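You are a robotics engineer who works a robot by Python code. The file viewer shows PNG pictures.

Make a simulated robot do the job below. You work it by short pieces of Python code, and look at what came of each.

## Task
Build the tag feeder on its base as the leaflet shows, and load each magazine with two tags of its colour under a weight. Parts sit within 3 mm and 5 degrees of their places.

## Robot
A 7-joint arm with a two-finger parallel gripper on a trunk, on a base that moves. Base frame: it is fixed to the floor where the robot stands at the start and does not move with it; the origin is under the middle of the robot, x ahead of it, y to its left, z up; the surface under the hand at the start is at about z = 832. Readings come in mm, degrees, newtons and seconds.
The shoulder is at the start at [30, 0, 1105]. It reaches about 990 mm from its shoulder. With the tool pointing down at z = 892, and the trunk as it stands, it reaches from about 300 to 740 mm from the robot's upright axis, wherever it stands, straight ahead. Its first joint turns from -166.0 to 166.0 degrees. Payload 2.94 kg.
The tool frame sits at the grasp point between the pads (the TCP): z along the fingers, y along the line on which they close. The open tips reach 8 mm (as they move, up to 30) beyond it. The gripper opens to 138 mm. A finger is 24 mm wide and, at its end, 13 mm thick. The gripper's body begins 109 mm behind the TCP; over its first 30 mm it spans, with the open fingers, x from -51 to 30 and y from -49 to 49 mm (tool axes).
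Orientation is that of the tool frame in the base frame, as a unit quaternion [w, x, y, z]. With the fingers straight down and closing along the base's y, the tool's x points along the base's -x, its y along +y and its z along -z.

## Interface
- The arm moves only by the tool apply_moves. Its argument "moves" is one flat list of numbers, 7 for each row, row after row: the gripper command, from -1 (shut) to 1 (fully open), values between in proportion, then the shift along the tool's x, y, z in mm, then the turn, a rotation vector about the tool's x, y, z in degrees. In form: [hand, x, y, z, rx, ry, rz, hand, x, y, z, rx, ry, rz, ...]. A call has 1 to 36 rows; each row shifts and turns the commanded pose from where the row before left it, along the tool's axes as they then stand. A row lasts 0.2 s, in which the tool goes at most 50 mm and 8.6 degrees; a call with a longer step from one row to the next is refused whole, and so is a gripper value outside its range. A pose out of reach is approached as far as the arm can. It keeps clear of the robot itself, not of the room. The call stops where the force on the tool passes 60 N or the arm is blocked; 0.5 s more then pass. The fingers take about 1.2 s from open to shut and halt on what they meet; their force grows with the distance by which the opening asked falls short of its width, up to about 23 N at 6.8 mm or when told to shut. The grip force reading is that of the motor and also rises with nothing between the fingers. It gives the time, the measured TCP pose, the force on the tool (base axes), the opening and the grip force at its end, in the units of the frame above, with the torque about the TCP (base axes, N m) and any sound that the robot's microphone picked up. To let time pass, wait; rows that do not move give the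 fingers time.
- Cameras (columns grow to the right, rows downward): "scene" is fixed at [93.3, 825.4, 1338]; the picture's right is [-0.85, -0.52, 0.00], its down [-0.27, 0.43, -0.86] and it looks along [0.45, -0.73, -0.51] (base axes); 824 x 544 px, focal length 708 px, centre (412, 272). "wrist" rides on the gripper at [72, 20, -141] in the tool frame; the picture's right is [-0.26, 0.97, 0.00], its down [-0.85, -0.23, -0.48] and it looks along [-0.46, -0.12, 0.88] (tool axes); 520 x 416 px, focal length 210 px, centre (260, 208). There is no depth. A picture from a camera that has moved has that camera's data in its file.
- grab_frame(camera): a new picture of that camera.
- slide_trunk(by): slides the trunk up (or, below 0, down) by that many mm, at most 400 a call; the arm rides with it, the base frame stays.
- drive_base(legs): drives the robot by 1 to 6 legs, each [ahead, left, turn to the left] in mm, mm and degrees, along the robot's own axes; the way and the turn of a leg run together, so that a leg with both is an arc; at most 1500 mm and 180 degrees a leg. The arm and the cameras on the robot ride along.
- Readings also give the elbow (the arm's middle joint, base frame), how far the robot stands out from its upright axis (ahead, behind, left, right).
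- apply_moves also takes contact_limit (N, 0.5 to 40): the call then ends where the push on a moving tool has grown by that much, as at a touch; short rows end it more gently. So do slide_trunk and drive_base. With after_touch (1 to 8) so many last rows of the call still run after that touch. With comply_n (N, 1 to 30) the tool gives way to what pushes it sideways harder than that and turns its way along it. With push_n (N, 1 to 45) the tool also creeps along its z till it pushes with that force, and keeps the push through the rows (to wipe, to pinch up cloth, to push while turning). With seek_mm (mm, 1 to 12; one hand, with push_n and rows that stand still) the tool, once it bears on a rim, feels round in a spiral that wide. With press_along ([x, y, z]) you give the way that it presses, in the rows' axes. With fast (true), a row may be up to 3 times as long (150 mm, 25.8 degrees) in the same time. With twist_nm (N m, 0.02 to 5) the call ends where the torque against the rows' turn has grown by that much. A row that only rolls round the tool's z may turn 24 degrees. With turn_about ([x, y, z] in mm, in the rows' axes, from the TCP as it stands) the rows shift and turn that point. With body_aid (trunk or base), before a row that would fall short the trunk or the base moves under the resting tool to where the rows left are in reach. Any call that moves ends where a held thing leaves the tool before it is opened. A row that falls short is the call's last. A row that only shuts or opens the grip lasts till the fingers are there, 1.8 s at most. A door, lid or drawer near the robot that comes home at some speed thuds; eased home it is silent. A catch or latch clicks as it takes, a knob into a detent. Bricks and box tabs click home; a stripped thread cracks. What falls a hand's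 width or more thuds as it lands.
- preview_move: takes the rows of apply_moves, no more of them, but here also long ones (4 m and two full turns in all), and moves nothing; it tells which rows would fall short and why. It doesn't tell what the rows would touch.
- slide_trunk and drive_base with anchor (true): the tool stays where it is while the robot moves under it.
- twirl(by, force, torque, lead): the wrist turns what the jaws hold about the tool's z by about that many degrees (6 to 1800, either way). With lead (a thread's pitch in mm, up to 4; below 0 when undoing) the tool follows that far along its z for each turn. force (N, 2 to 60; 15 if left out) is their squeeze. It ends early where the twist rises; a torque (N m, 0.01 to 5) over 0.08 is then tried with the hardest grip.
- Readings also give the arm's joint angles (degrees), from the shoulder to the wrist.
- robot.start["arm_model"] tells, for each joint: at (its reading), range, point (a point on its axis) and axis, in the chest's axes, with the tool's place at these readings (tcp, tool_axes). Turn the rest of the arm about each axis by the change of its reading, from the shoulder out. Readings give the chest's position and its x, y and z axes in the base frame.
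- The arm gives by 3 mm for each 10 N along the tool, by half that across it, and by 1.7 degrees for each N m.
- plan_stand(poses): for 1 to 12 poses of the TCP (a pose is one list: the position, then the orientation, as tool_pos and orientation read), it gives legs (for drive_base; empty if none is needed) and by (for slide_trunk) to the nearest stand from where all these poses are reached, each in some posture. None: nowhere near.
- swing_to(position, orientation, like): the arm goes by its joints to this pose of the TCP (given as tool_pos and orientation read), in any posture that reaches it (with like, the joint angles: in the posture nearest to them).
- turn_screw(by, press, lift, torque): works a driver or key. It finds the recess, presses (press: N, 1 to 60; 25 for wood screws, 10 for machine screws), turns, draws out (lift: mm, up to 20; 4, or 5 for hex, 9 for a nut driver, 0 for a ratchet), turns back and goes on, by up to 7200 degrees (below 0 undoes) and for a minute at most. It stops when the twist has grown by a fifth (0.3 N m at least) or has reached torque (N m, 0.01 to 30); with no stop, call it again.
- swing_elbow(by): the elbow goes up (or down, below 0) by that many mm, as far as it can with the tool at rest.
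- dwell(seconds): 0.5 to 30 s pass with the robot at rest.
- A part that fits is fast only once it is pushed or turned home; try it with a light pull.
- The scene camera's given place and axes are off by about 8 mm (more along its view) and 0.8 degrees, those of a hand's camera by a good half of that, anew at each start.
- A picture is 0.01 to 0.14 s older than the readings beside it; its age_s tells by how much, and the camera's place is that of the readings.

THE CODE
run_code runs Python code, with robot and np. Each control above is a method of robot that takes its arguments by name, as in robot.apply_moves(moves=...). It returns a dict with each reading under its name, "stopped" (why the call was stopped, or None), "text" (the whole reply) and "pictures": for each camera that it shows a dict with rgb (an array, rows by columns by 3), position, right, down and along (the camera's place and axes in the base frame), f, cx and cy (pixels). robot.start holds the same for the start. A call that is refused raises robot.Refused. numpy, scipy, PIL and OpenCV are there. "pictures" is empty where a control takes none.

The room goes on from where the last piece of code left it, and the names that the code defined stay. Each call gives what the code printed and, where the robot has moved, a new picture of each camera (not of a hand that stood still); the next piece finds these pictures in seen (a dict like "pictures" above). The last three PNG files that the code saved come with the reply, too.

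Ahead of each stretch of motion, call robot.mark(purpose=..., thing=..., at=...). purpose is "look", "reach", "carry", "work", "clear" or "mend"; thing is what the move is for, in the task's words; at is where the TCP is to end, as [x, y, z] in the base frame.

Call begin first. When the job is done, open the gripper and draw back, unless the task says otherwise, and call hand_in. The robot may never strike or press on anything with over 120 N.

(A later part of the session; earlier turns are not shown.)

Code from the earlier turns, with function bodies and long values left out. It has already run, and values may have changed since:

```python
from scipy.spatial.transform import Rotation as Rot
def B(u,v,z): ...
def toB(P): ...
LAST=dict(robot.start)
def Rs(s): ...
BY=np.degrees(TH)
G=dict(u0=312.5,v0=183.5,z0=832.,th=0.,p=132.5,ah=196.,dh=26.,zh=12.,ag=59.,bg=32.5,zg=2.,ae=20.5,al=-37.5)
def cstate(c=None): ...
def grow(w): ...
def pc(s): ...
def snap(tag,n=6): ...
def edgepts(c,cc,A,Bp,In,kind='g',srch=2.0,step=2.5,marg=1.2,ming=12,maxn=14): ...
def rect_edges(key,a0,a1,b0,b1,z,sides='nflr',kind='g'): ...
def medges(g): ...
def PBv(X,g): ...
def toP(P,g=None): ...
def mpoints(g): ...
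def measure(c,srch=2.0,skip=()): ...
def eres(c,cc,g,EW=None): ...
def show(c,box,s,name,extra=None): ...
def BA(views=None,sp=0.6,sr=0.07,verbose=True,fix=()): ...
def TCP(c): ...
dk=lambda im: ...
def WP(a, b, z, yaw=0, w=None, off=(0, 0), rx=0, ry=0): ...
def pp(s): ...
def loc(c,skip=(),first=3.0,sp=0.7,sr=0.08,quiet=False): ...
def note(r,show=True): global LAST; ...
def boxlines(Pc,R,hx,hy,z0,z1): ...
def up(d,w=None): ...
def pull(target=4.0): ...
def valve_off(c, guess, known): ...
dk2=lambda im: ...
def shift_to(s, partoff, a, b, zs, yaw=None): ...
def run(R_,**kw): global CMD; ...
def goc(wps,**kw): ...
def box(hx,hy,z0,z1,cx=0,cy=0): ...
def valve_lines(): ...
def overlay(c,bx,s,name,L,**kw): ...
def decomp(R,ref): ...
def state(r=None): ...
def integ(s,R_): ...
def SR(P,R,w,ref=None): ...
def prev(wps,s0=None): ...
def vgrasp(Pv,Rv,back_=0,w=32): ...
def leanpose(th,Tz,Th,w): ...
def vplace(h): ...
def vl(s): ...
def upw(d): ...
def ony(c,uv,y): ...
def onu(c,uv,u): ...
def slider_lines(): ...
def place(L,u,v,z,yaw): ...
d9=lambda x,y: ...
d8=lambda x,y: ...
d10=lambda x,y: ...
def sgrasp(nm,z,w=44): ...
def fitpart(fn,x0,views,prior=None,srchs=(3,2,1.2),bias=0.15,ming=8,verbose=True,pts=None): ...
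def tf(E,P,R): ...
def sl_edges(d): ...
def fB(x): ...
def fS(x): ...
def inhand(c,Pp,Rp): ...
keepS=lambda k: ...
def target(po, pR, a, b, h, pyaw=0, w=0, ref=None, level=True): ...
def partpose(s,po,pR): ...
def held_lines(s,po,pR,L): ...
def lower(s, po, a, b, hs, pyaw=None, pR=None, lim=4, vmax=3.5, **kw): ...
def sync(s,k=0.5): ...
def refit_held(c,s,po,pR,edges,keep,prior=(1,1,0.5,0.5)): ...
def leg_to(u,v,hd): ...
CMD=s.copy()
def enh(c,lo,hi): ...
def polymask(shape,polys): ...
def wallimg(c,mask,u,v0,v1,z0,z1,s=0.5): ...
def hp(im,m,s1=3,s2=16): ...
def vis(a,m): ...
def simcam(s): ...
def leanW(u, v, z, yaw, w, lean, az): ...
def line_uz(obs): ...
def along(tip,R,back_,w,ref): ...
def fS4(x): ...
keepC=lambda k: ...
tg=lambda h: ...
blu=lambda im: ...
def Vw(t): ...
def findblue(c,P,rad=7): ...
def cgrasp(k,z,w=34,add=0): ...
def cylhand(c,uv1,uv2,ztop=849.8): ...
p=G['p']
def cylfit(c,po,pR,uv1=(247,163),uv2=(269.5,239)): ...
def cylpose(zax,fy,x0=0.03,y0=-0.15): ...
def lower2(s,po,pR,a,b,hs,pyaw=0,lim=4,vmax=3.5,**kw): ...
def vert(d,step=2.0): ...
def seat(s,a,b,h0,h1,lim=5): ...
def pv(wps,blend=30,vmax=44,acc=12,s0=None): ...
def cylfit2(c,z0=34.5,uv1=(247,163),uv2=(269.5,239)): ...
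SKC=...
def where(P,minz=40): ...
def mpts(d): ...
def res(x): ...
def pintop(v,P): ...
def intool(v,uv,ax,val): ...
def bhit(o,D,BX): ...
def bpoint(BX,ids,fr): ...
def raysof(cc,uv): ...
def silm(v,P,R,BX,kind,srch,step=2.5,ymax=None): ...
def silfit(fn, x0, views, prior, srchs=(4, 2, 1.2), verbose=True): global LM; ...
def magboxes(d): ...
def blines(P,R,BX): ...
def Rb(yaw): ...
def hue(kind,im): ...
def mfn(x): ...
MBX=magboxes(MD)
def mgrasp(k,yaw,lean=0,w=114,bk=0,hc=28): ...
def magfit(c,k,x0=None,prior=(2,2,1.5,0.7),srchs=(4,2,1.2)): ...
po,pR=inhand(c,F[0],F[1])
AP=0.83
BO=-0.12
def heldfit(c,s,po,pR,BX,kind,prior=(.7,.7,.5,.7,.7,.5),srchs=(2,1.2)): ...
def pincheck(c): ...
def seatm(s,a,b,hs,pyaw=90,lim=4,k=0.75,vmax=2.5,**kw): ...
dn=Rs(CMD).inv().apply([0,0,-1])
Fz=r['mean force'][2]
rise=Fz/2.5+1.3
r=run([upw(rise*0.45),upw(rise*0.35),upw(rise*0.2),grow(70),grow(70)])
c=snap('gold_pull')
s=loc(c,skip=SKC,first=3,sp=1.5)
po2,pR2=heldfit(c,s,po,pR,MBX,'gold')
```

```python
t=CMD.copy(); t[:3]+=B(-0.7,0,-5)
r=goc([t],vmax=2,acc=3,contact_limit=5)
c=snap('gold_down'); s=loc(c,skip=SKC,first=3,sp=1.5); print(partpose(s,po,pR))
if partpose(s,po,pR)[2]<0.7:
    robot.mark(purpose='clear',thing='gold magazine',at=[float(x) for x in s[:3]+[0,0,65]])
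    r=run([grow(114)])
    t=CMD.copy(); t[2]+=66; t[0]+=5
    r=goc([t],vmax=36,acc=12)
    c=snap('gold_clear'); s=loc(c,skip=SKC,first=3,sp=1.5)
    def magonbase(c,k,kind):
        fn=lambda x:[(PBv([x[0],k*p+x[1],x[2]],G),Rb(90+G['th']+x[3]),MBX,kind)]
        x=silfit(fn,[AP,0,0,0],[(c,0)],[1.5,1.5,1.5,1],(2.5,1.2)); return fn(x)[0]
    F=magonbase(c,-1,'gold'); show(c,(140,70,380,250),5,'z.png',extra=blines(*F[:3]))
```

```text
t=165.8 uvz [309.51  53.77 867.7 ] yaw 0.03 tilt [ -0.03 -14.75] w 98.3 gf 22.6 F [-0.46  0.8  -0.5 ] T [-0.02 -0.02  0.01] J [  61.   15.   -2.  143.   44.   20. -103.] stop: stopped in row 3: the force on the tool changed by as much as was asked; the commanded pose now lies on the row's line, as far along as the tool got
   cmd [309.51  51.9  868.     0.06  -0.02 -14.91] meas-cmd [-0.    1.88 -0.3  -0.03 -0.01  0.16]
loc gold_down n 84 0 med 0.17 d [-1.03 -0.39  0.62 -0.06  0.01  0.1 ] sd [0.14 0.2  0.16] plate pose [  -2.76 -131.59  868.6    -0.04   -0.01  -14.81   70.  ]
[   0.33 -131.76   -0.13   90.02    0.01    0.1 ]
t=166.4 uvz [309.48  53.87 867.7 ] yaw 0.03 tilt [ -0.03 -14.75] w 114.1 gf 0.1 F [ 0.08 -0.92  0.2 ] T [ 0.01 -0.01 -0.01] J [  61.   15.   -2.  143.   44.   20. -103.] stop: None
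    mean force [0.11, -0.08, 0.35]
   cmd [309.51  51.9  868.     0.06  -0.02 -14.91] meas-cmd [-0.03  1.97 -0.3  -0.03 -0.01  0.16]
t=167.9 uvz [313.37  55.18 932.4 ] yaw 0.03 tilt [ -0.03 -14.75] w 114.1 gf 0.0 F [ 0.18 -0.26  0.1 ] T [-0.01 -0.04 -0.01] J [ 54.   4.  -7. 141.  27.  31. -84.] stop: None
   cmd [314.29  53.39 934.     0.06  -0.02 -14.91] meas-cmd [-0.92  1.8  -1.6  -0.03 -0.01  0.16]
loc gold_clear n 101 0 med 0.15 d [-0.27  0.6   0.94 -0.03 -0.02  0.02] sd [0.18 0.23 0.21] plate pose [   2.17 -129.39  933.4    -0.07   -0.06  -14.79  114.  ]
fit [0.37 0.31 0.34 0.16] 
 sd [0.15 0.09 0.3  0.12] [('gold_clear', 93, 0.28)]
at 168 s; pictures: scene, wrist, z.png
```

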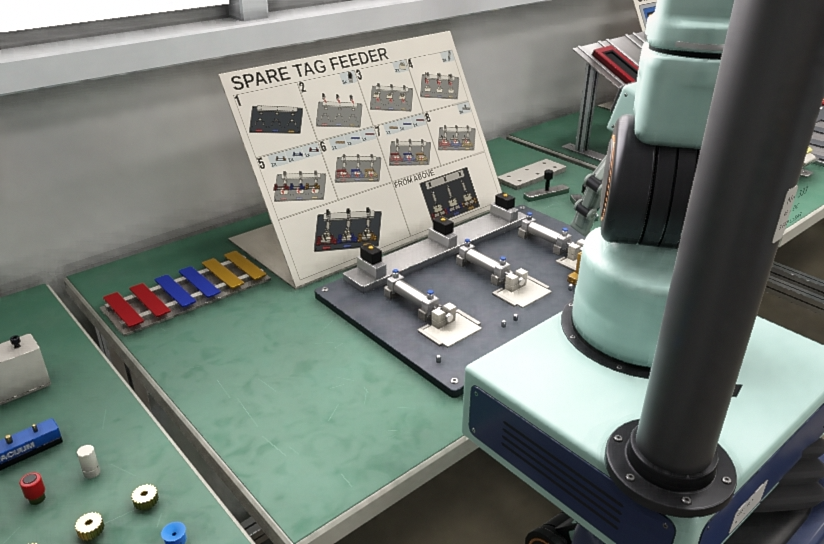

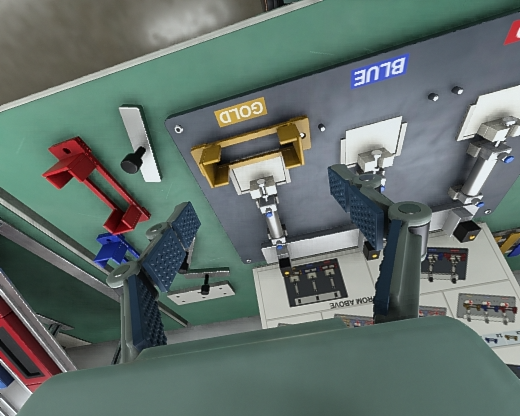

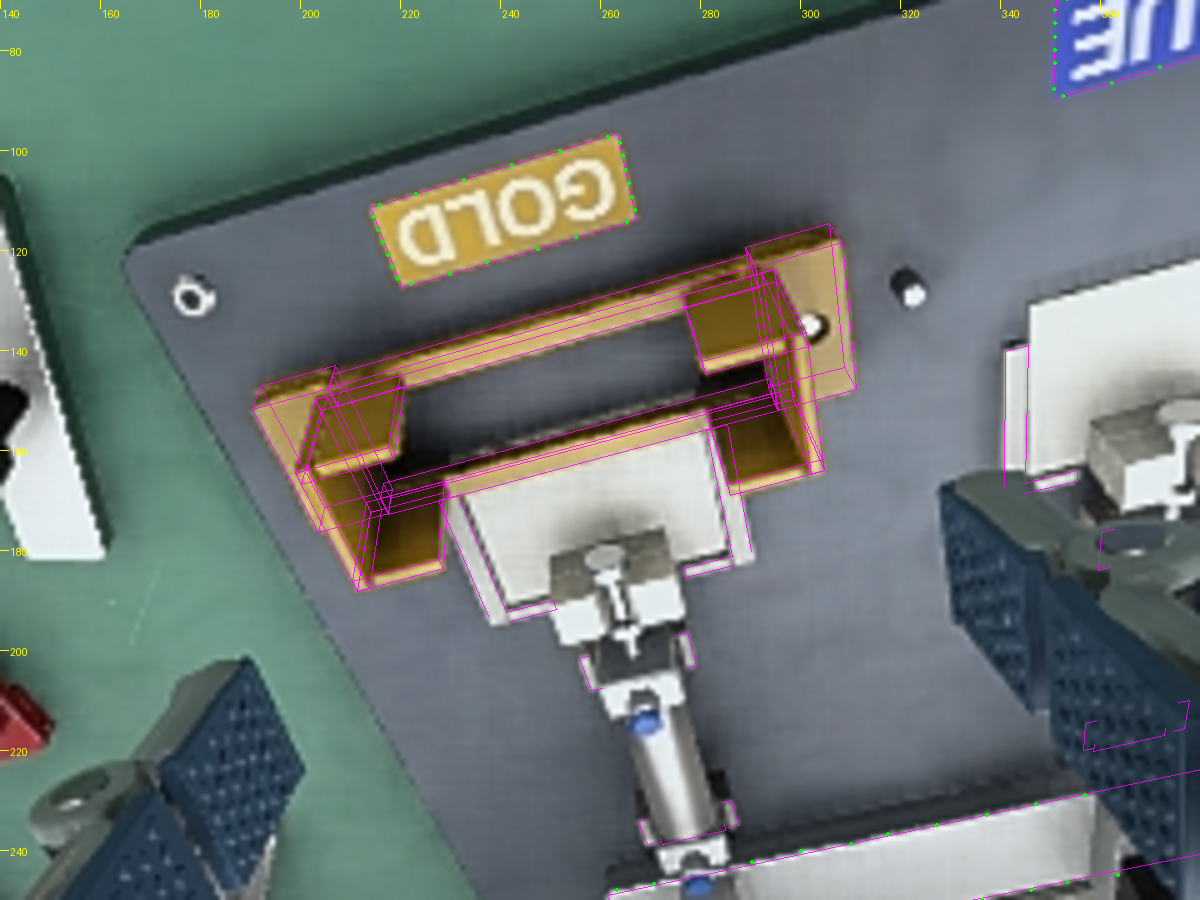

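```python
leg=leg_to(2,312,0.4); print(leg)
Tg=mgrasp('blue',-91.6)
robot.mark(purpose='reach',thing='blue magazine',at=[float(x) for x in Tg[:3]])
C0=CMD.copy(); h0=np.array(LAST['robot x, y, heading'])
r=robot.drive_base(legs=[leg]); note(r); print(r['robot x, y, heading'],toB(np.array(r['chest position'])))
c=snap('after_drive2'); s=loc(c,skip=SKC,first=5,sp=3,sr=0.3)
h1=np.array(r['robot x, y, heading']); Rd=Rot.from_euler('z',h1[2]-h0[2],degrees=True)
Cn=C0.copy(); Cn[:3]=np.r_[h1[:2],0]+Rd.apply(C0[:3]-np.r_[h0[:2],0]); Cn[3]+=h1[2]-h0[2]; print(pc(Cn),pc(s))
```

```text
[-71.42645637094857, 3.895003385014917, -3.552713678800501e-15]
t=169.1 uvz [240.98  58.93 933.3 ] yaw 0.03 tilt [ -0.03 -14.75] w 114.1 gf 0.0 F [-0.28  0.23  0.7 ] T [ 0.   -0.04  0.01] J [ 54.   4.  -7. 141.  27.  31. -84.] stop: None
[95.5, 298.9, -16.9] [   1.68  311.7  1105.2 ]
loc after_drive2 n 96 0 med 0.10 d [-0.94  0.64 -0.01 -0.07 -0.05  0.02] sd [0.2  0.38 0.36] plate pose [ -70.06 -125.61  934.16   -0.08    0.04  -14.91  114.  ]
[243.13  58.56 934.     0.06  -0.02 -14.91 114.  ] [240.68  58.59 934.16   0.09   0.04 -14.91 114.  ]
at 169 s; pictures: scene, wrist
```

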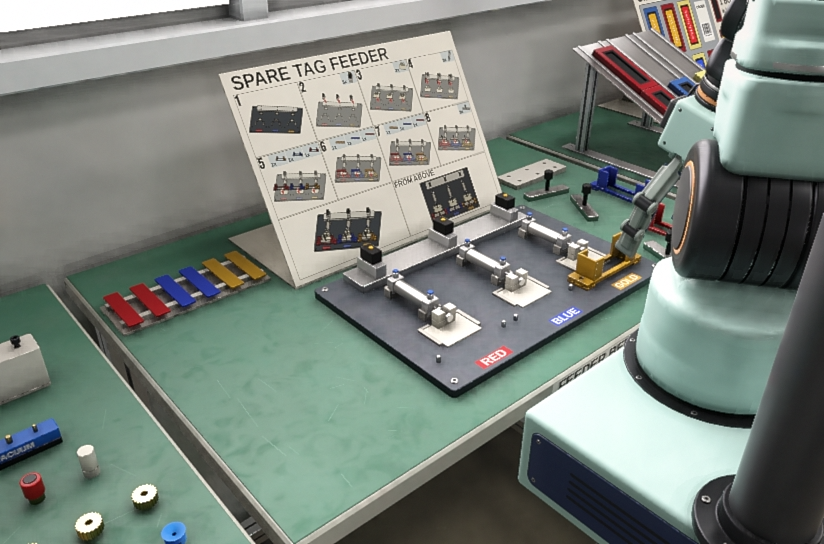

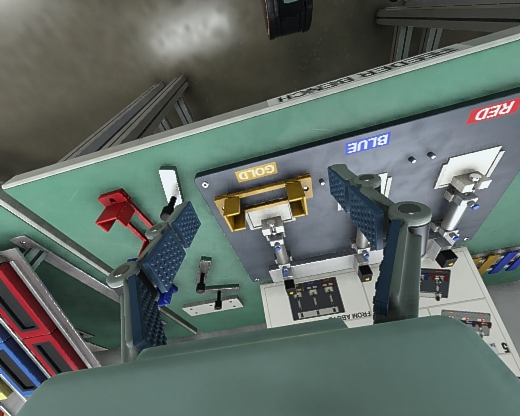

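```python
CMD=Cn.copy(); CMD[:3]=B(241.8,57.8,934.3)
Tg=mgrasp('blue',-91.6); Tg[2]+=1; T1=Tg.copy(); T1[2]=925
print(pv([T1,Tg],[34]))
r=goc([T1,Tg],blend=[34],vmax=44,acc=12)
c=snap('blue_open'); s=cstate(c)
x,F=magfit(c,'blue'); po,pR=inhand(c,F[0],F[1]); print(po,pR.as_euler('xyz',degrees=True))
overlay(c,(150,90,400,270),5,'z.png',blines(*F[:3]))
```

```text
(17, 'every row is in reach')
t=172.8 uvz [ 455.84 -201.15  855.3 ] yaw -91.50 tilt [-0.16  0.03] w 114.1 gf 0.0 F [ 0.08 -0.6  -0.7 ] T [-0.01 -0.01 -0.01] J [ 40.  64. -25.  54.  24.  67.  30.] stop: None
   cmd [ 456.8 -202.6  857.8  -91.6   -0.     0. ] meas-cmd [-0.96  1.45 -2.5   0.1  -0.16  0.03]
fit [ 457.28 -203.43   -1.95  819.38] 
 sd [0.05 0.09 0.09 0.15] [('blue_open', 115, 0.21)]
[-1.67  0.95 36.75] [179.99  -0.15  90.43]
at 173 s; pictures: scene, wrist, z.png
```

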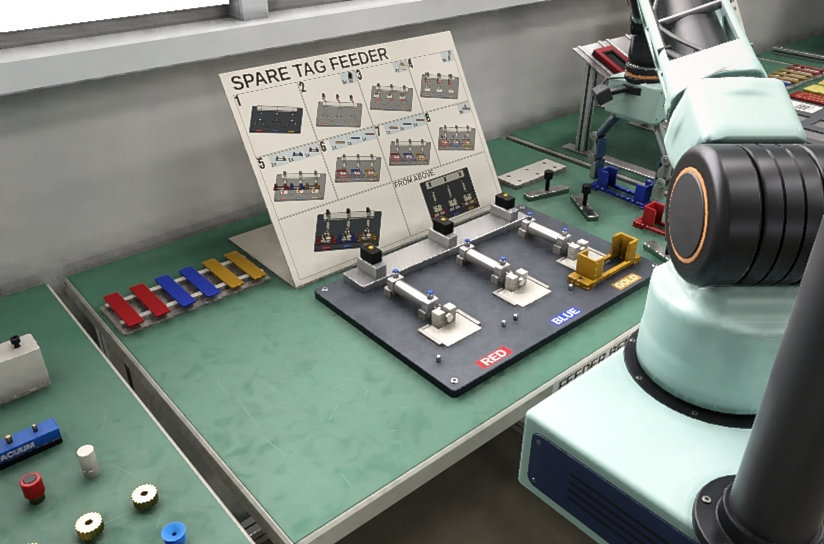

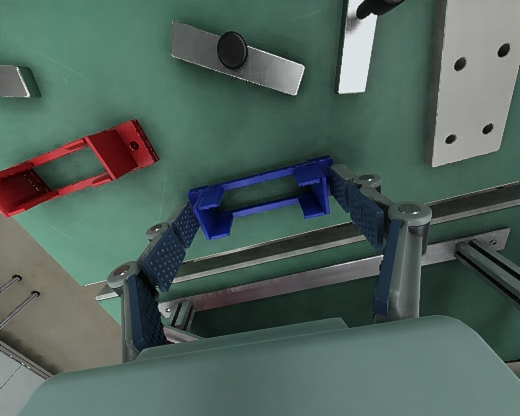

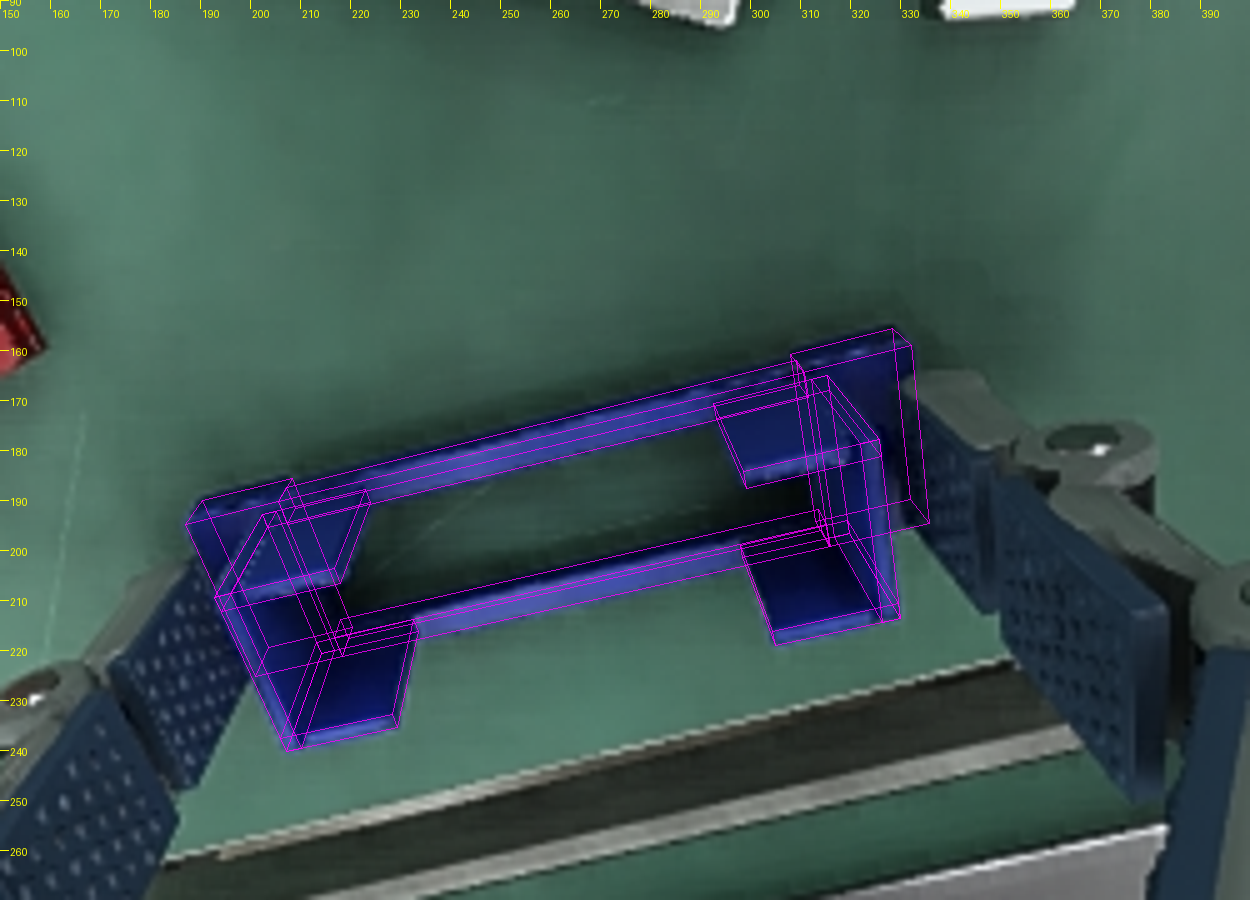

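```python
r=run([grow(70)])
c=snap('blue_grip'); s=cstate(c)
x,F=magfit(c,'blue'); po,pR=inhand(c,F[0],F[1]); print(po,pR.as_euler('xyz',degrees=True))
if 96<r['width']<100:
    T=target(po,pR,AP,BO,13,90,70,ref=BY); print(pc(T))
    a0=CMD.copy(); a0[2]=948; a0[3]+=2
    T1=T.copy(); T1[2]=948; T1[3]-=1.5
    n,t=pv([a0,T1,T],[34,28],36,9); print(n,t)
    if 'every row' in t:
        robot.mark(purpose='carry',thing='blue magazine',at=[float(x) for x in T[:3]-[0,0,13]])
        r=goc([a0,T1,T],blend=[34,28],vmax=36,acc=9)
        c=snap('blue_hover'); s=loc(c,skip=SKC,first=4,sp=1.5); print(partpose(s,po,pR))
        po2,pR2=heldfit(c,s,po,pR,MBX,'blue'); print(partpose(s,po2,pR2)); pincheck(c)
        show(c,(100,60,420,280),4,'z.png',extra=blines(s[:3]+Rs(s).apply(po),Rs(s)*pR,MBX))
```

```text
t=173.6 uvz [ 456.22 -201.03  855.7 ] yaw -91.50 tilt [-0.25 -0.04] w 97.8 gf 23.0 F [0.73 0.33 1.8 ] T [ 0.01 -0.04  0.  ] J [ 40.  64. -25.  54.  24.  67.  30.] stop: None
    mean force [0.02, -0.26, 0.28]
   cmd [ 456.8 -202.6  857.8  -91.6   -0.     0. ] meas-cmd [-0.58  1.57 -2.1   0.1  -0.25 -0.04]
fit [ 456.61 -203.3    -1.73  819.82] 
 sd [0.07 0.11 0.1  0.19] [('blue_grip', 111, 0.3)]
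[-1.67 -0.09 36.73] [-179.96   -0.23   90.22]
[309.52 184.38 881.6    0.39   0.     0.    70.  ]
20 every row is in reach
t=177.9 uvz [309.31 185.89 881.2 ] yaw 0.62 tilt [-0.44  0.18] w 97.8 gf 23.2 F [0.2  0.69 0.1 ] T [ 0.02 -0.   -0.01] J [ 18.  13.  -7. 140.   4.  28. -29.] stop: None
   cmd [309.52 184.38 881.6    0.39  -0.     0.  ] meas-cmd [-0.21  1.52 -0.4   0.23 -0.44  0.18]
loc blue_hover n 110 0 med 0.16 d [-0.61  0.17 -0.1  -0.09  0.1  -0.03] sd [0.15 0.2  0.12] plate pose [ -2.29   0.59 881.58   0.4   -0.27   0.25  70.  ]
[-0.77  0.68 12.97 90.18 -0.04  0.29]
fit [ 0.41 -0.1   0.4  -0.51  0.19 -0.02] 
 sd [0.13 0.09 0.31 0.2  0.22 0.11] [('blue_hover', 99, 0.24)]
[-1.18  0.58 12.58 90.16  0.15 -0.22]
pin 0 1 [ 5.12 -4.72] 0.81
pin 1 -1 [0.2  0.32] 0.68
pin 1 1 [0.22 0.39] 0.82
at 178 s; pictures: scene, wrist, z.png
```

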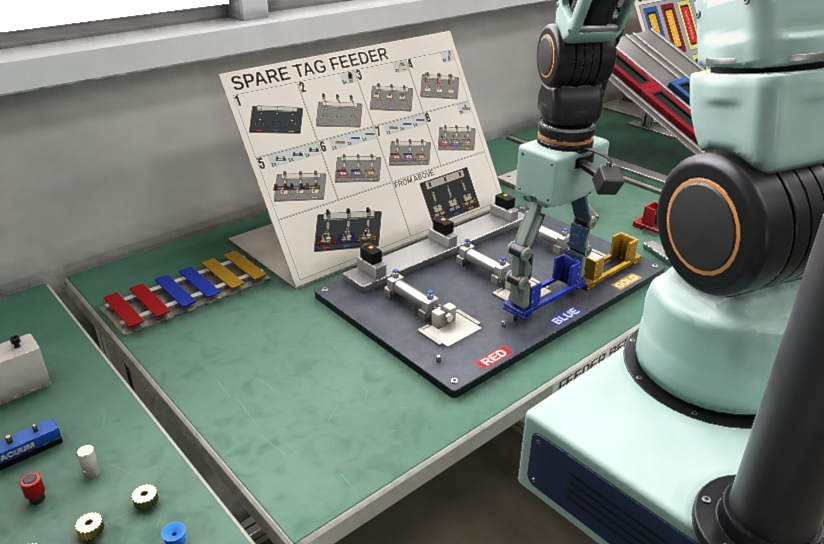

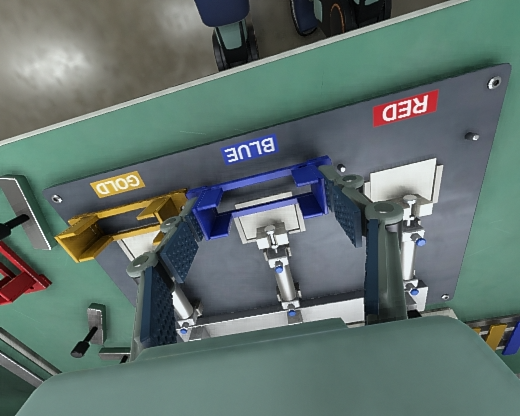

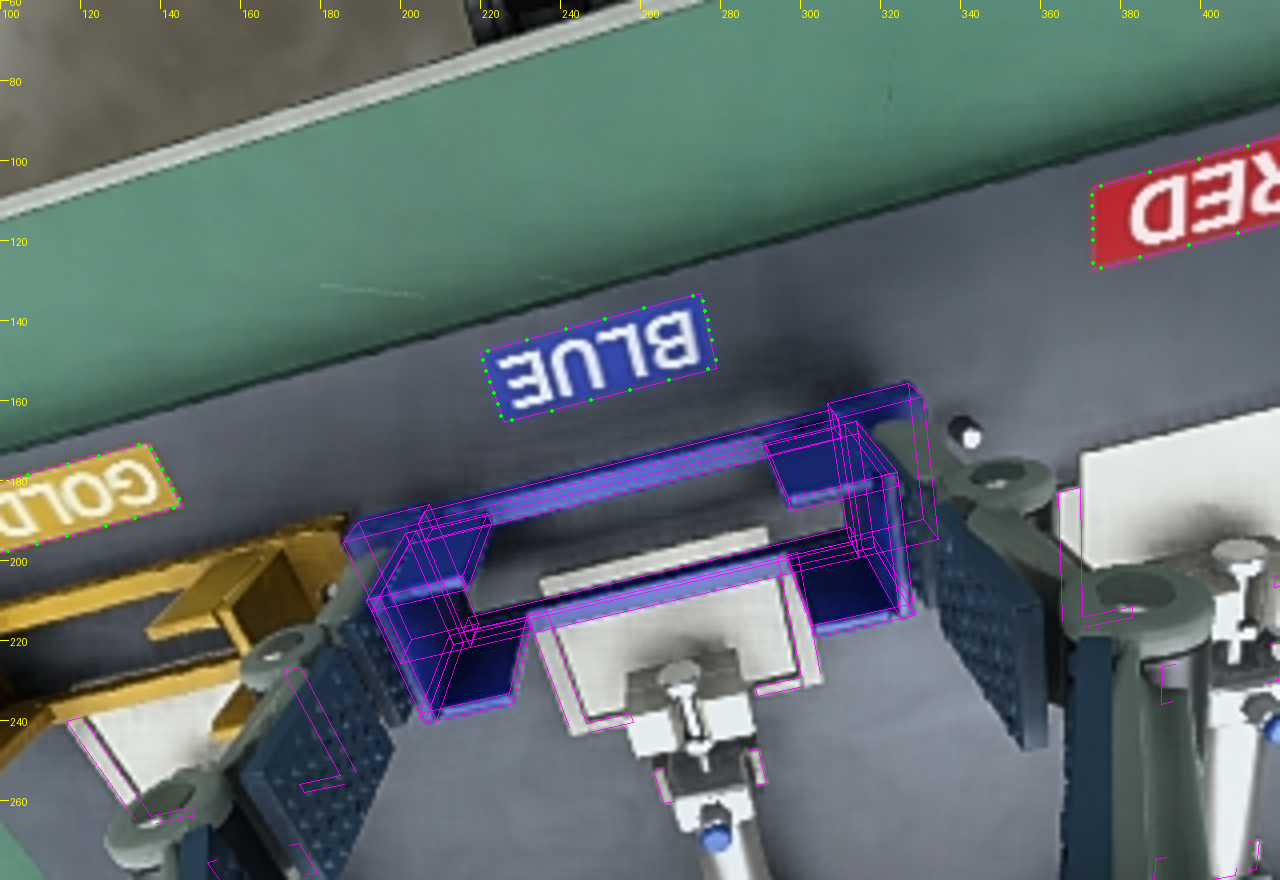

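```python
po=(po+po2)/2
r=seatm(s,0.55,0.1,[11.5,8.7],k=0.8)
c=snap('blue_set'); s=loc(c,skip=SKC,first=3,sp=1.5); cur=partpose(s,po,pR); print(cur); pincheck(c)
if np.hypot(cur[0]-0.55,cur[1]-0.1)<1.1:
    r=seatm(s,0.55,0.1,[8.3,-2.5],lim=5,k=0.7,vmax=2.2)
    c=snap('blue_set2'); s=loc(c,skip=SKC,first=3,sp=1.5); print(partpose(s,po,pR))
    po2,pR2=heldfit(c,s,po,pR,MBX,'blue'); print(partpose(s,po2,pR2))
show(c,(100,60,420,280),4,'z.png')
```

```text
shift [ 1.22 -0.42]
t=179.0 uvz [308.44 184.99 876.1 ] yaw 0.62 tilt [-0.44  0.18] w 97.8 gf 23.3 F [-0.01 -0.32 -0.1 ] T [ 0.    0.   -0.03] J [ 18.  14.  -7. 140.   4.  27. -29.] stop: None
   cmd [310.76 183.94 877.53   0.25  -0.    -0.  ] meas-cmd [-2.32  1.06 -1.43  0.37 -0.44  0.18]
loc blue_set n 108 0 med 0.15 d [ 0.44  0.37  0.22 -0.09  0.02 -0.03] sd [0.14 0.2  0.11] plate pose [ -0.66   0.2  877.35   0.38  -0.24   0.18  70.  ]
[ 0.69  0.22  8.54 90.16 -0.01  0.22]
pin 0 1 [ 4.97 -5.47] 0.68
pin 1 -1 [0.06 0.4 ] 0.65
pin 1 1 [0.22 0.32] 0.82
shift [-0.1  -0.08]
t=180.8 uvz [310.34 183.59 867.7 ] yaw 0.05 tilt [-0.19  0.26] w 97.8 gf 23.0 F [ 0.   0.  -0.2] T [-0.03 -0.04  0.06] J [ 18.  15.  -7. 140.   4.  25. -29.] stop: stopped in row 6: the force on the tool changed by as much as was asked; the commanded pose now lies on the row's line, as far along as the tool got
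   cmd [310.7  183.81 868.     0.12  -0.    -0.  ] meas-cmd [-0.35 -0.22 -0.3  -0.07 -0.19  0.26]
loc blue_set2 n 101 0 med 0.17 d [-0.79  0.7   0.82 -0.07 -0.04  0.05] sd [0.15 0.19 0.1 ] plate pose [ -1.19   0.31 869.01  -0.03  -0.18   0.15  70.  ]
[ 0.18  0.29  0.2  89.75  0.04  0.2 ]
fit [-0.48  0.15  0.88 -0.38 -0.19  0.55] 
 sd [0.13 0.13 0.26 0.35 0.32 0.17] [('blue_set2', 78, 0.28)]
[ 0.66  0.44 -0.68 90.3  -0.15 -0.18]
at 181 s; pictures: scene, wrist, z.png
```

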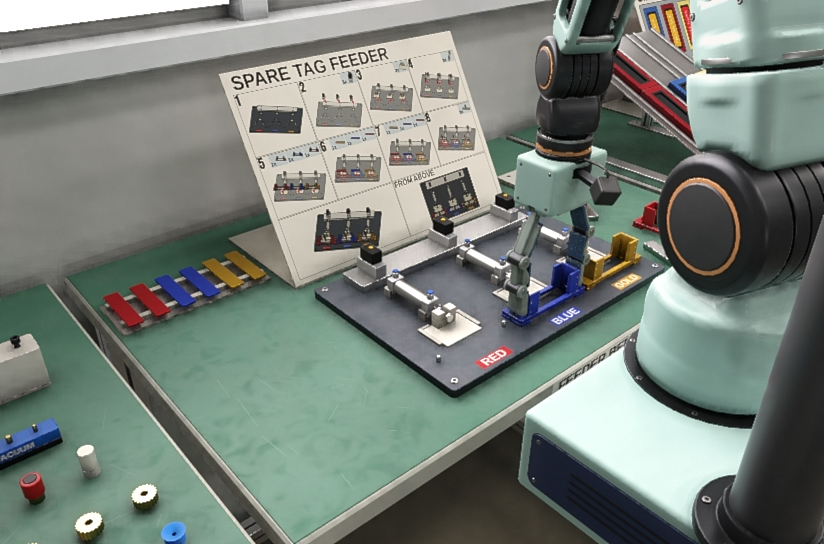

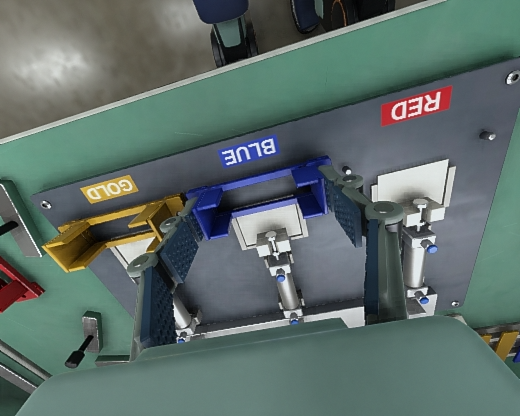

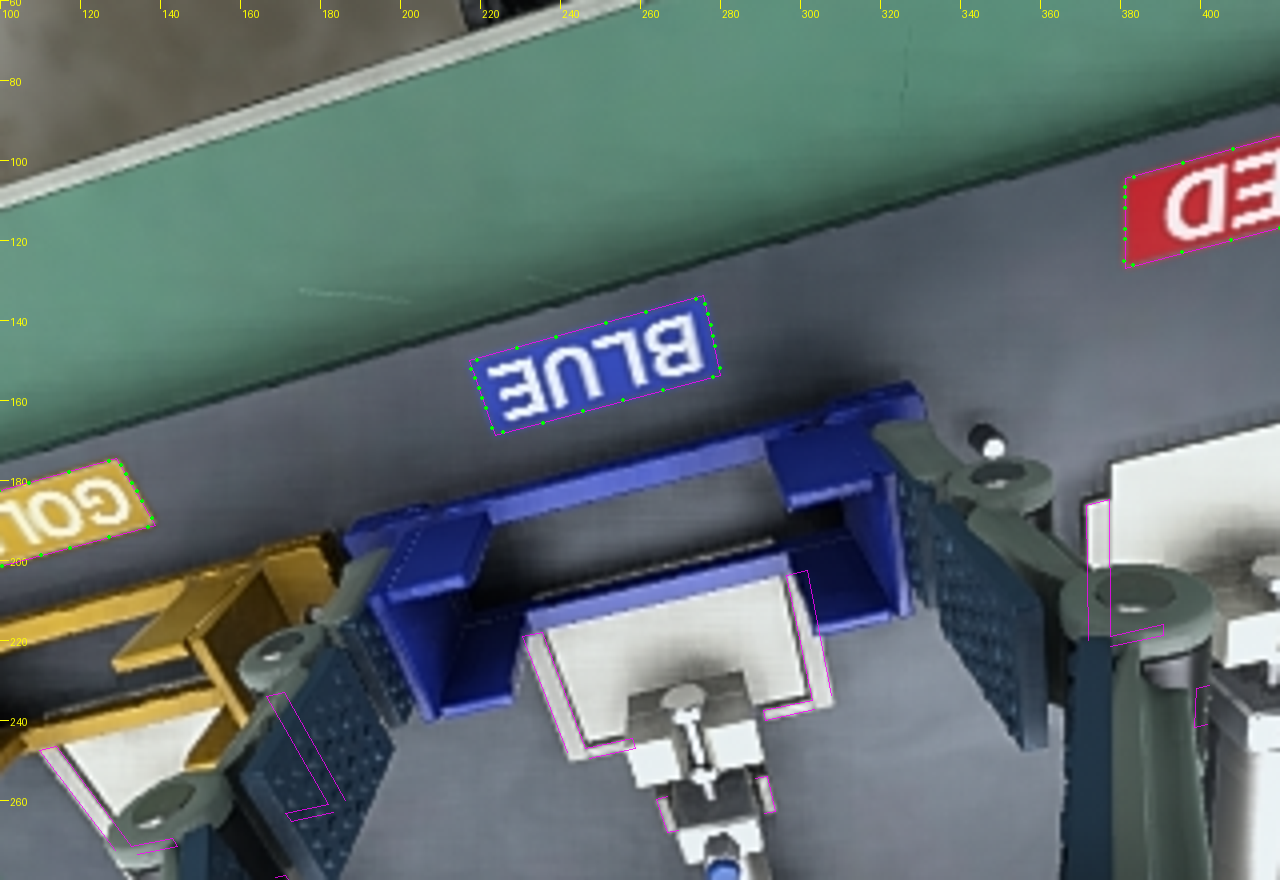

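```python
robot.mark(purpose='clear',thing='blue magazine',at=[float(x) for x in s[:3]+[0,0,60]])
r=run([grow(112)])
Tg=mgrasp('red',-88,w=114); Tg[2]+=0.7; Tg[:3]+=B(0.5,-1,0); T1=Tg.copy(); T1[2]=928; T1[3]+=1
a0=CMD.copy(); a0[2]=932
print(pv([a0,T1,Tg],[28,32]))
robot.mark(purpose='reach',thing='red magazine',at=[float(x) for x in Tg[:3]])
r=goc([a0,T1,Tg],blend=[28,32],vmax=44,acc=12)
c=snap('red_open'); s=cstate(c)
x,F=magfit(c,'red'); po,pR=inhand(c,F[0],F[1]); print(po,pR.as_euler('xyz',degrees=True))
overlay(c,(150,90,400,270),5,'z.png',blines(*F[:3]))
```

```text
t=181.3 uvz [310.78 184.88 868.2 ] yaw 0.16 tilt [-0.19  0.26] w 111.9 gf 0.1 F [0.48 0.15 0.2 ] T [ 0.04 -0.02 -0.05] J [ 18.  15.  -7. 140.   4.  25. -29.] stop: None
    mean force [-0.08, -0.03, 0.1]
   cmd [310.7  183.81 868.     0.12  -0.    -0.  ] meas-cmd [ 0.08  1.07  0.2   0.05 -0.19  0.26]
(18, 'every row is in reach')
t=185.2 uvz [ 320.12 -137.    857.8 ] yaw -87.81 tilt [0.09 0.07] w 114.0 gf 0.1 F [-0.79  0.17 -1.2 ] T [0.01 0.03 0.01] J [ 40.  44. -26.  94.  24.  48.  13.] stop: None
   cmd [ 319.7 -137.9  857.5  -88.     0.    -0. ] meas-cmd [0.42 0.9  0.3  0.19 0.09 0.07]
fit [ 319.86 -137.25    1.79  819.69] 
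 sd [0.05 0.09 0.1  0.13] [('red_open', 124, 0.27)]
[ 0.09 -0.56 38.76] [179.89   0.02  90.34]
at 185 s; pictures: scene, wrist, z.png
```

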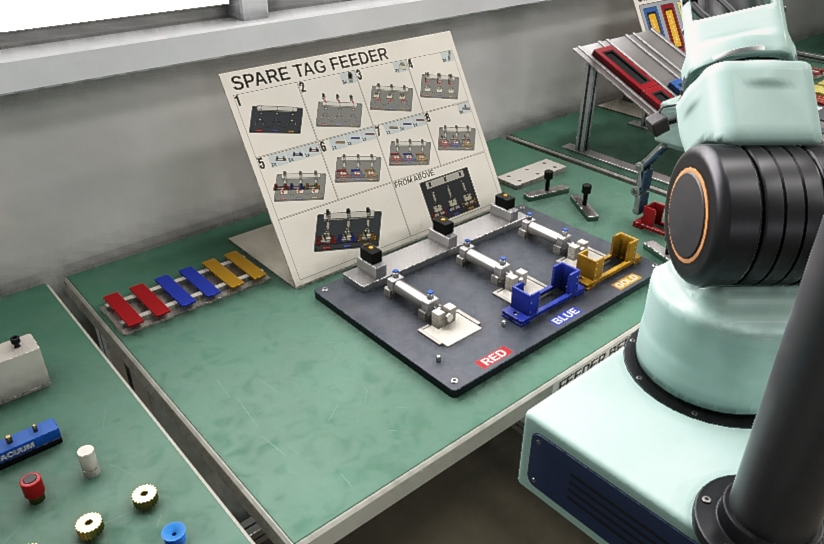

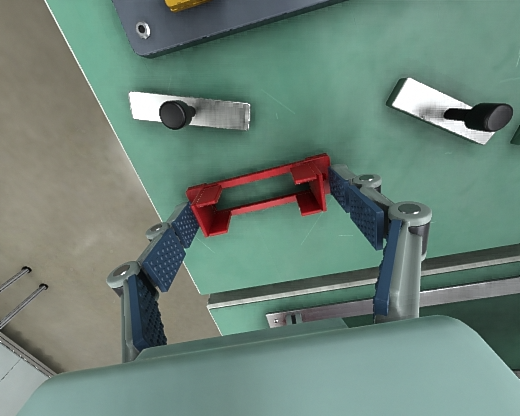

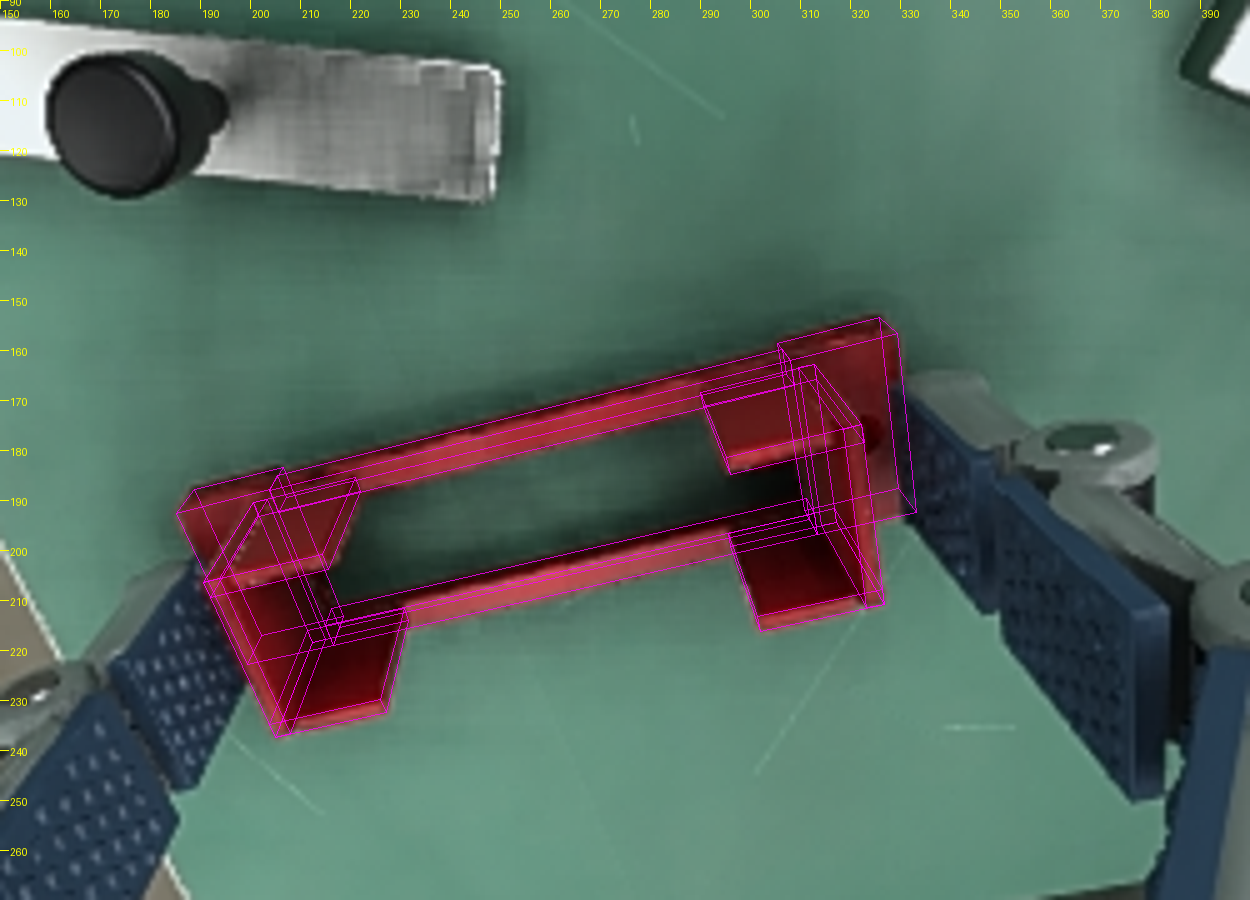

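```python
r=run([grow(70)])
c=snap('red_grip'); s=cstate(c)
x,F=magfit(c,'red'); po,pR=inhand(c,F[0],F[1]); print(po,pR.as_euler('xyz',degrees=True))
if 96<r['width']<100:
    T=target(po,pR,1.3,p-0.4,12.5,90,70,ref=BY); print(pc(T))
    a0=CMD.copy(); a0[2]=948; a0[3]+=2
    T1=T.copy(); T1[2]=948; T1[3]-=1.5
    n,t=pv([a0,T1,T],[30,28],36,9); print(n,t)
    if 'every row' in t:
        robot.mark(purpose='carry',thing='red magazine',at=[float(x) for x in T[:3]-[0,0,12.5]])
        r=goc([a0,T1,T],blend=[30,28],vmax=36,acc=9)
        c=snap('red_hover'); s=loc(c,skip=SKC,first=4,sp=1.5); print(partpose(s,po,pR))
        po2,pR2=heldfit(c,s,po,pR,MBX,'red'); print(partpose(s,po2,pR2)); pincheck(c)
        show(c,(100,60,420,280),4,'z.png',extra=blines(s[:3]+Rs(s).apply(po),Rs(s)*pR,MBX))
```

```text
t=186.0 uvz [ 320.12 -137.    858.3 ] yaw -87.81 tilt [-0.07  0.09] w 98.3 gf 23.1 F [ 0.66 -0.42  0.7 ] T [ 0.04 -0.02  0.01] J [ 40.  44. -26.  94.  24.  48.  13.] stop: None
    mean force [0.28, -0.08, 0.07]
   cmd [ 319.7 -137.9  857.5  -88.     0.    -0. ] meas-cmd [ 0.42  0.9   0.8   0.19 -0.07  0.09]
fit [ 320.38 -136.9     1.9   820.07] 
 sd [0.06 0.1  0.11 0.17] [('red_grip', 120, 0.33)]
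[ 0.39 -0.01 38.88] [179.89  -0.09  90.24]
[311.66 316.06 883.25   0.41   0.     0.    70.  ]
21 every row is in reach
t=190.6 uvz [311.16 317.18 882.8 ] yaw 0.50 tilt [-0.23  0.03] w 98.3 gf 23.2 F [ 0.16  0.15 -1.  ] T [-0.02  0.02  0.02] J [ -1.  10.  -0. 144.   0.  26.   0.] stop: None
   cmd [311.66 316.06 883.25   0.41  -0.    -0.  ] meas-cmd [-0.5   1.12 -0.45  0.1  -0.23  0.03]
loc red_hover n 99 0 med 0.13 d [-1.   -0.23  0.79 -0.03  0.03  0.12] sd [0.2  0.16 0.22] plate pose [ -0.12 131.67 884.26   0.45  -0.12  -0.    70.  ]
[ -0.51 131.74  13.51  90.21  -0.03  -0.11]
fit [ 0.2  -0.05  0.42  0.05  0.2   0.03] 
 sd [0.09 0.08 0.19 0.18 0.21 0.11] [('red_hover', 121, 0.24)]
[ -0.7  131.69  13.09  90.24   0.17  -0.06]
at 191 s; pictures: scene, wrist, z.png
```

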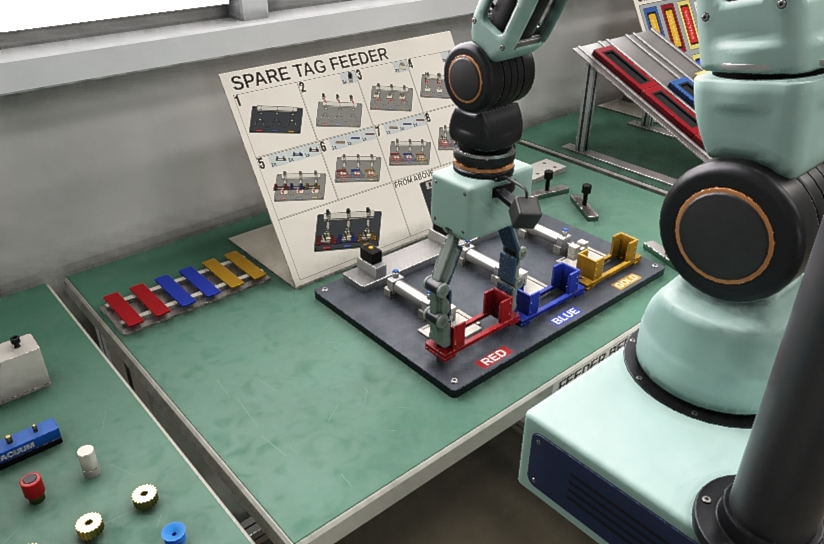

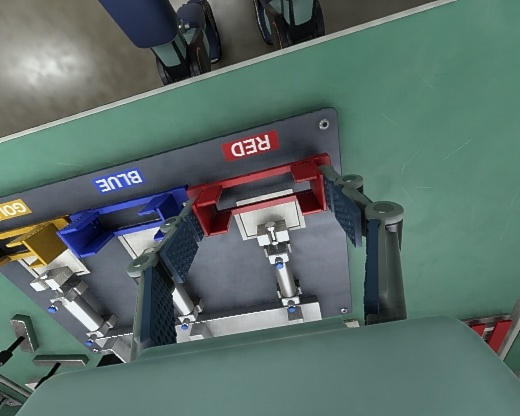

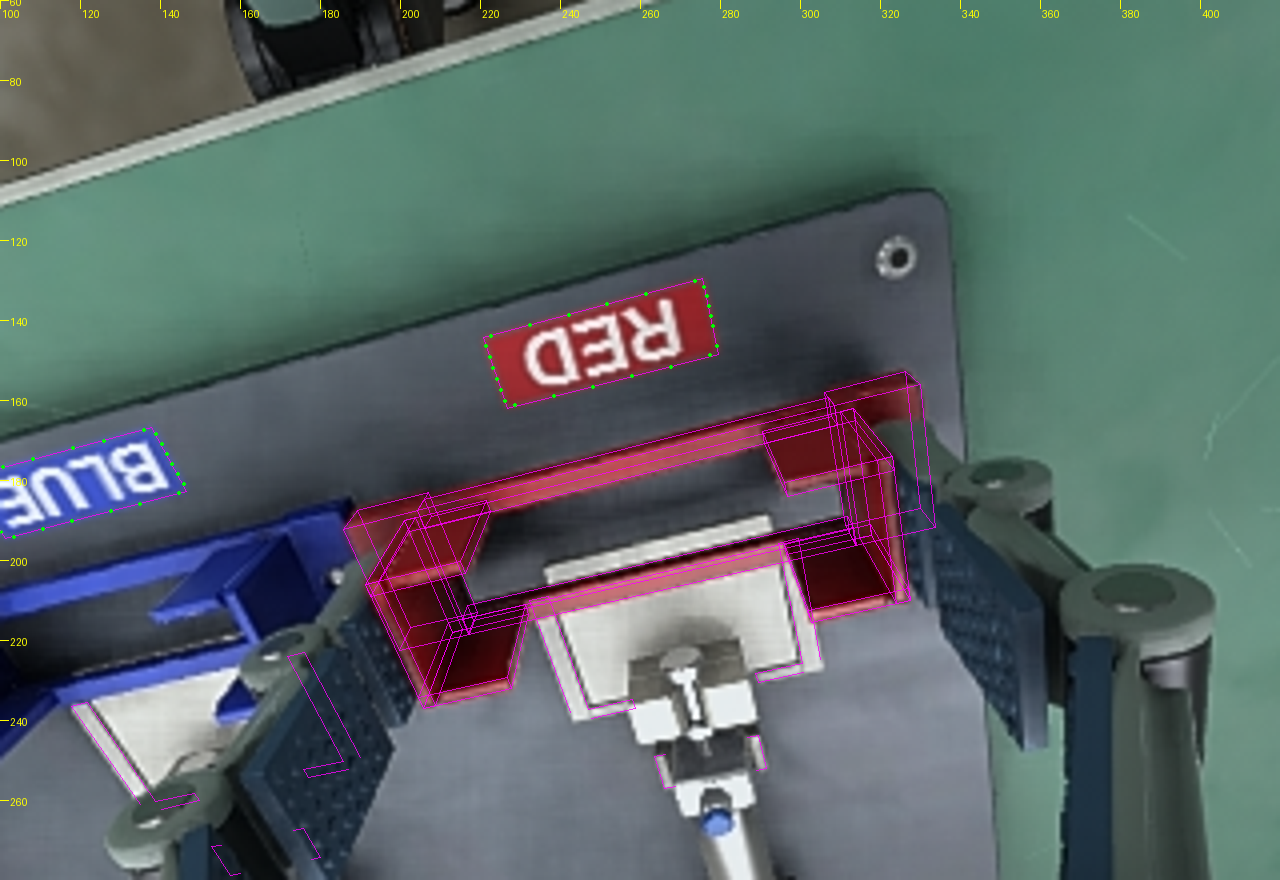

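```python
po=(po+po2)/2
r=seatm(s,0.45,p+0.1,[11.5,8.7],k=0.8)
c=snap('red_set'); s=loc(c,skip=SKC,first=3,sp=1.5); cur=partpose(s,po,pR); print(cur)
if np.hypot(cur[0]-0.45,cur[1]-p-0.1)<1.1:
    r=seatm(s,0.45,p+0.1,[8.3,-2.5],lim=5,k=0.7,vmax=2.2)
    c=snap('red_set2'); s=loc(c,skip=SKC,first=3,sp=1.5); print(partpose(s,po,pR))
    po2,pR2=heldfit(c,s,po,pR,MBX,'red'); print(partpose(s,po2,pR2))
show(c,(100,60,420,280),4,'z.png')
```

```text
shift [0.84 0.34]
t=191.5 uvz [311.47 317.17 879.7 ] yaw 0.50 tilt [-0.23  0.03] w 98.3 gf 22.9 F [-0.23 -0.28 -0.3 ] T [-0.03  0.05 -0.03] J [ -1.  10.  -0. 144.   0.  25.   0.] stop: None
   cmd [312.5  316.38 878.65   0.24   0.    -0.  ] meas-cmd [-1.03  0.79  1.05  0.26 -0.23  0.03]
loc red_set n 96 0 med 0.13 d [-0.44 -0.31  0.43 -0.06  0.    0.08] sd [0.2  0.16 0.23] plate pose [  0.61 132.5  880.24   0.47  -0.08   0.02  70.  ]
[  0.11 132.52   9.28  90.24   0.01  -0.09]
shift [ 0.24 -0.27]
t=193.3 uvz [310.89 316.36 871.2 ] yaw 0.16 tilt [-0.1   0.13] w 98.3 gf 22.6 F [-0.66  0.42  0.2 ] T [-0.01  0.05  0.05] J [ -1.  12.  -0. 144.   0.  24.   1.] stop: stopped in row 6: the force on the tool changed by as much as was asked; the commanded pose now lies on the row's line, as far along as the tool got
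   cmd [312.74 316.09 871.5    0.05  -0.    -0.  ] meas-cmd [-1.85  0.27 -0.3   0.11 -0.1   0.13]
loc red_set2 n 93 0 med 0.15 d [-0.17 -0.08 -0.02 -0.01 -0.03  0.06] sd [0.19 0.14 0.2 ] plate pose [  0.66 132.51 871.25   0.06  -0.06   0.04  70.  ]
[  0.14 132.52   0.29  89.82   0.03  -0.07]
fit [-0.34  0.02  0.25  0.12  0.11  0.29] 
 sd [0.11 0.09 0.18 0.26 0.23 0.15] [('red_set2', 108, 0.31)]
[  0.48 132.53   0.04  90.11   0.14   0.05]
at 193 s; pictures: scene, wrist, z.png
```

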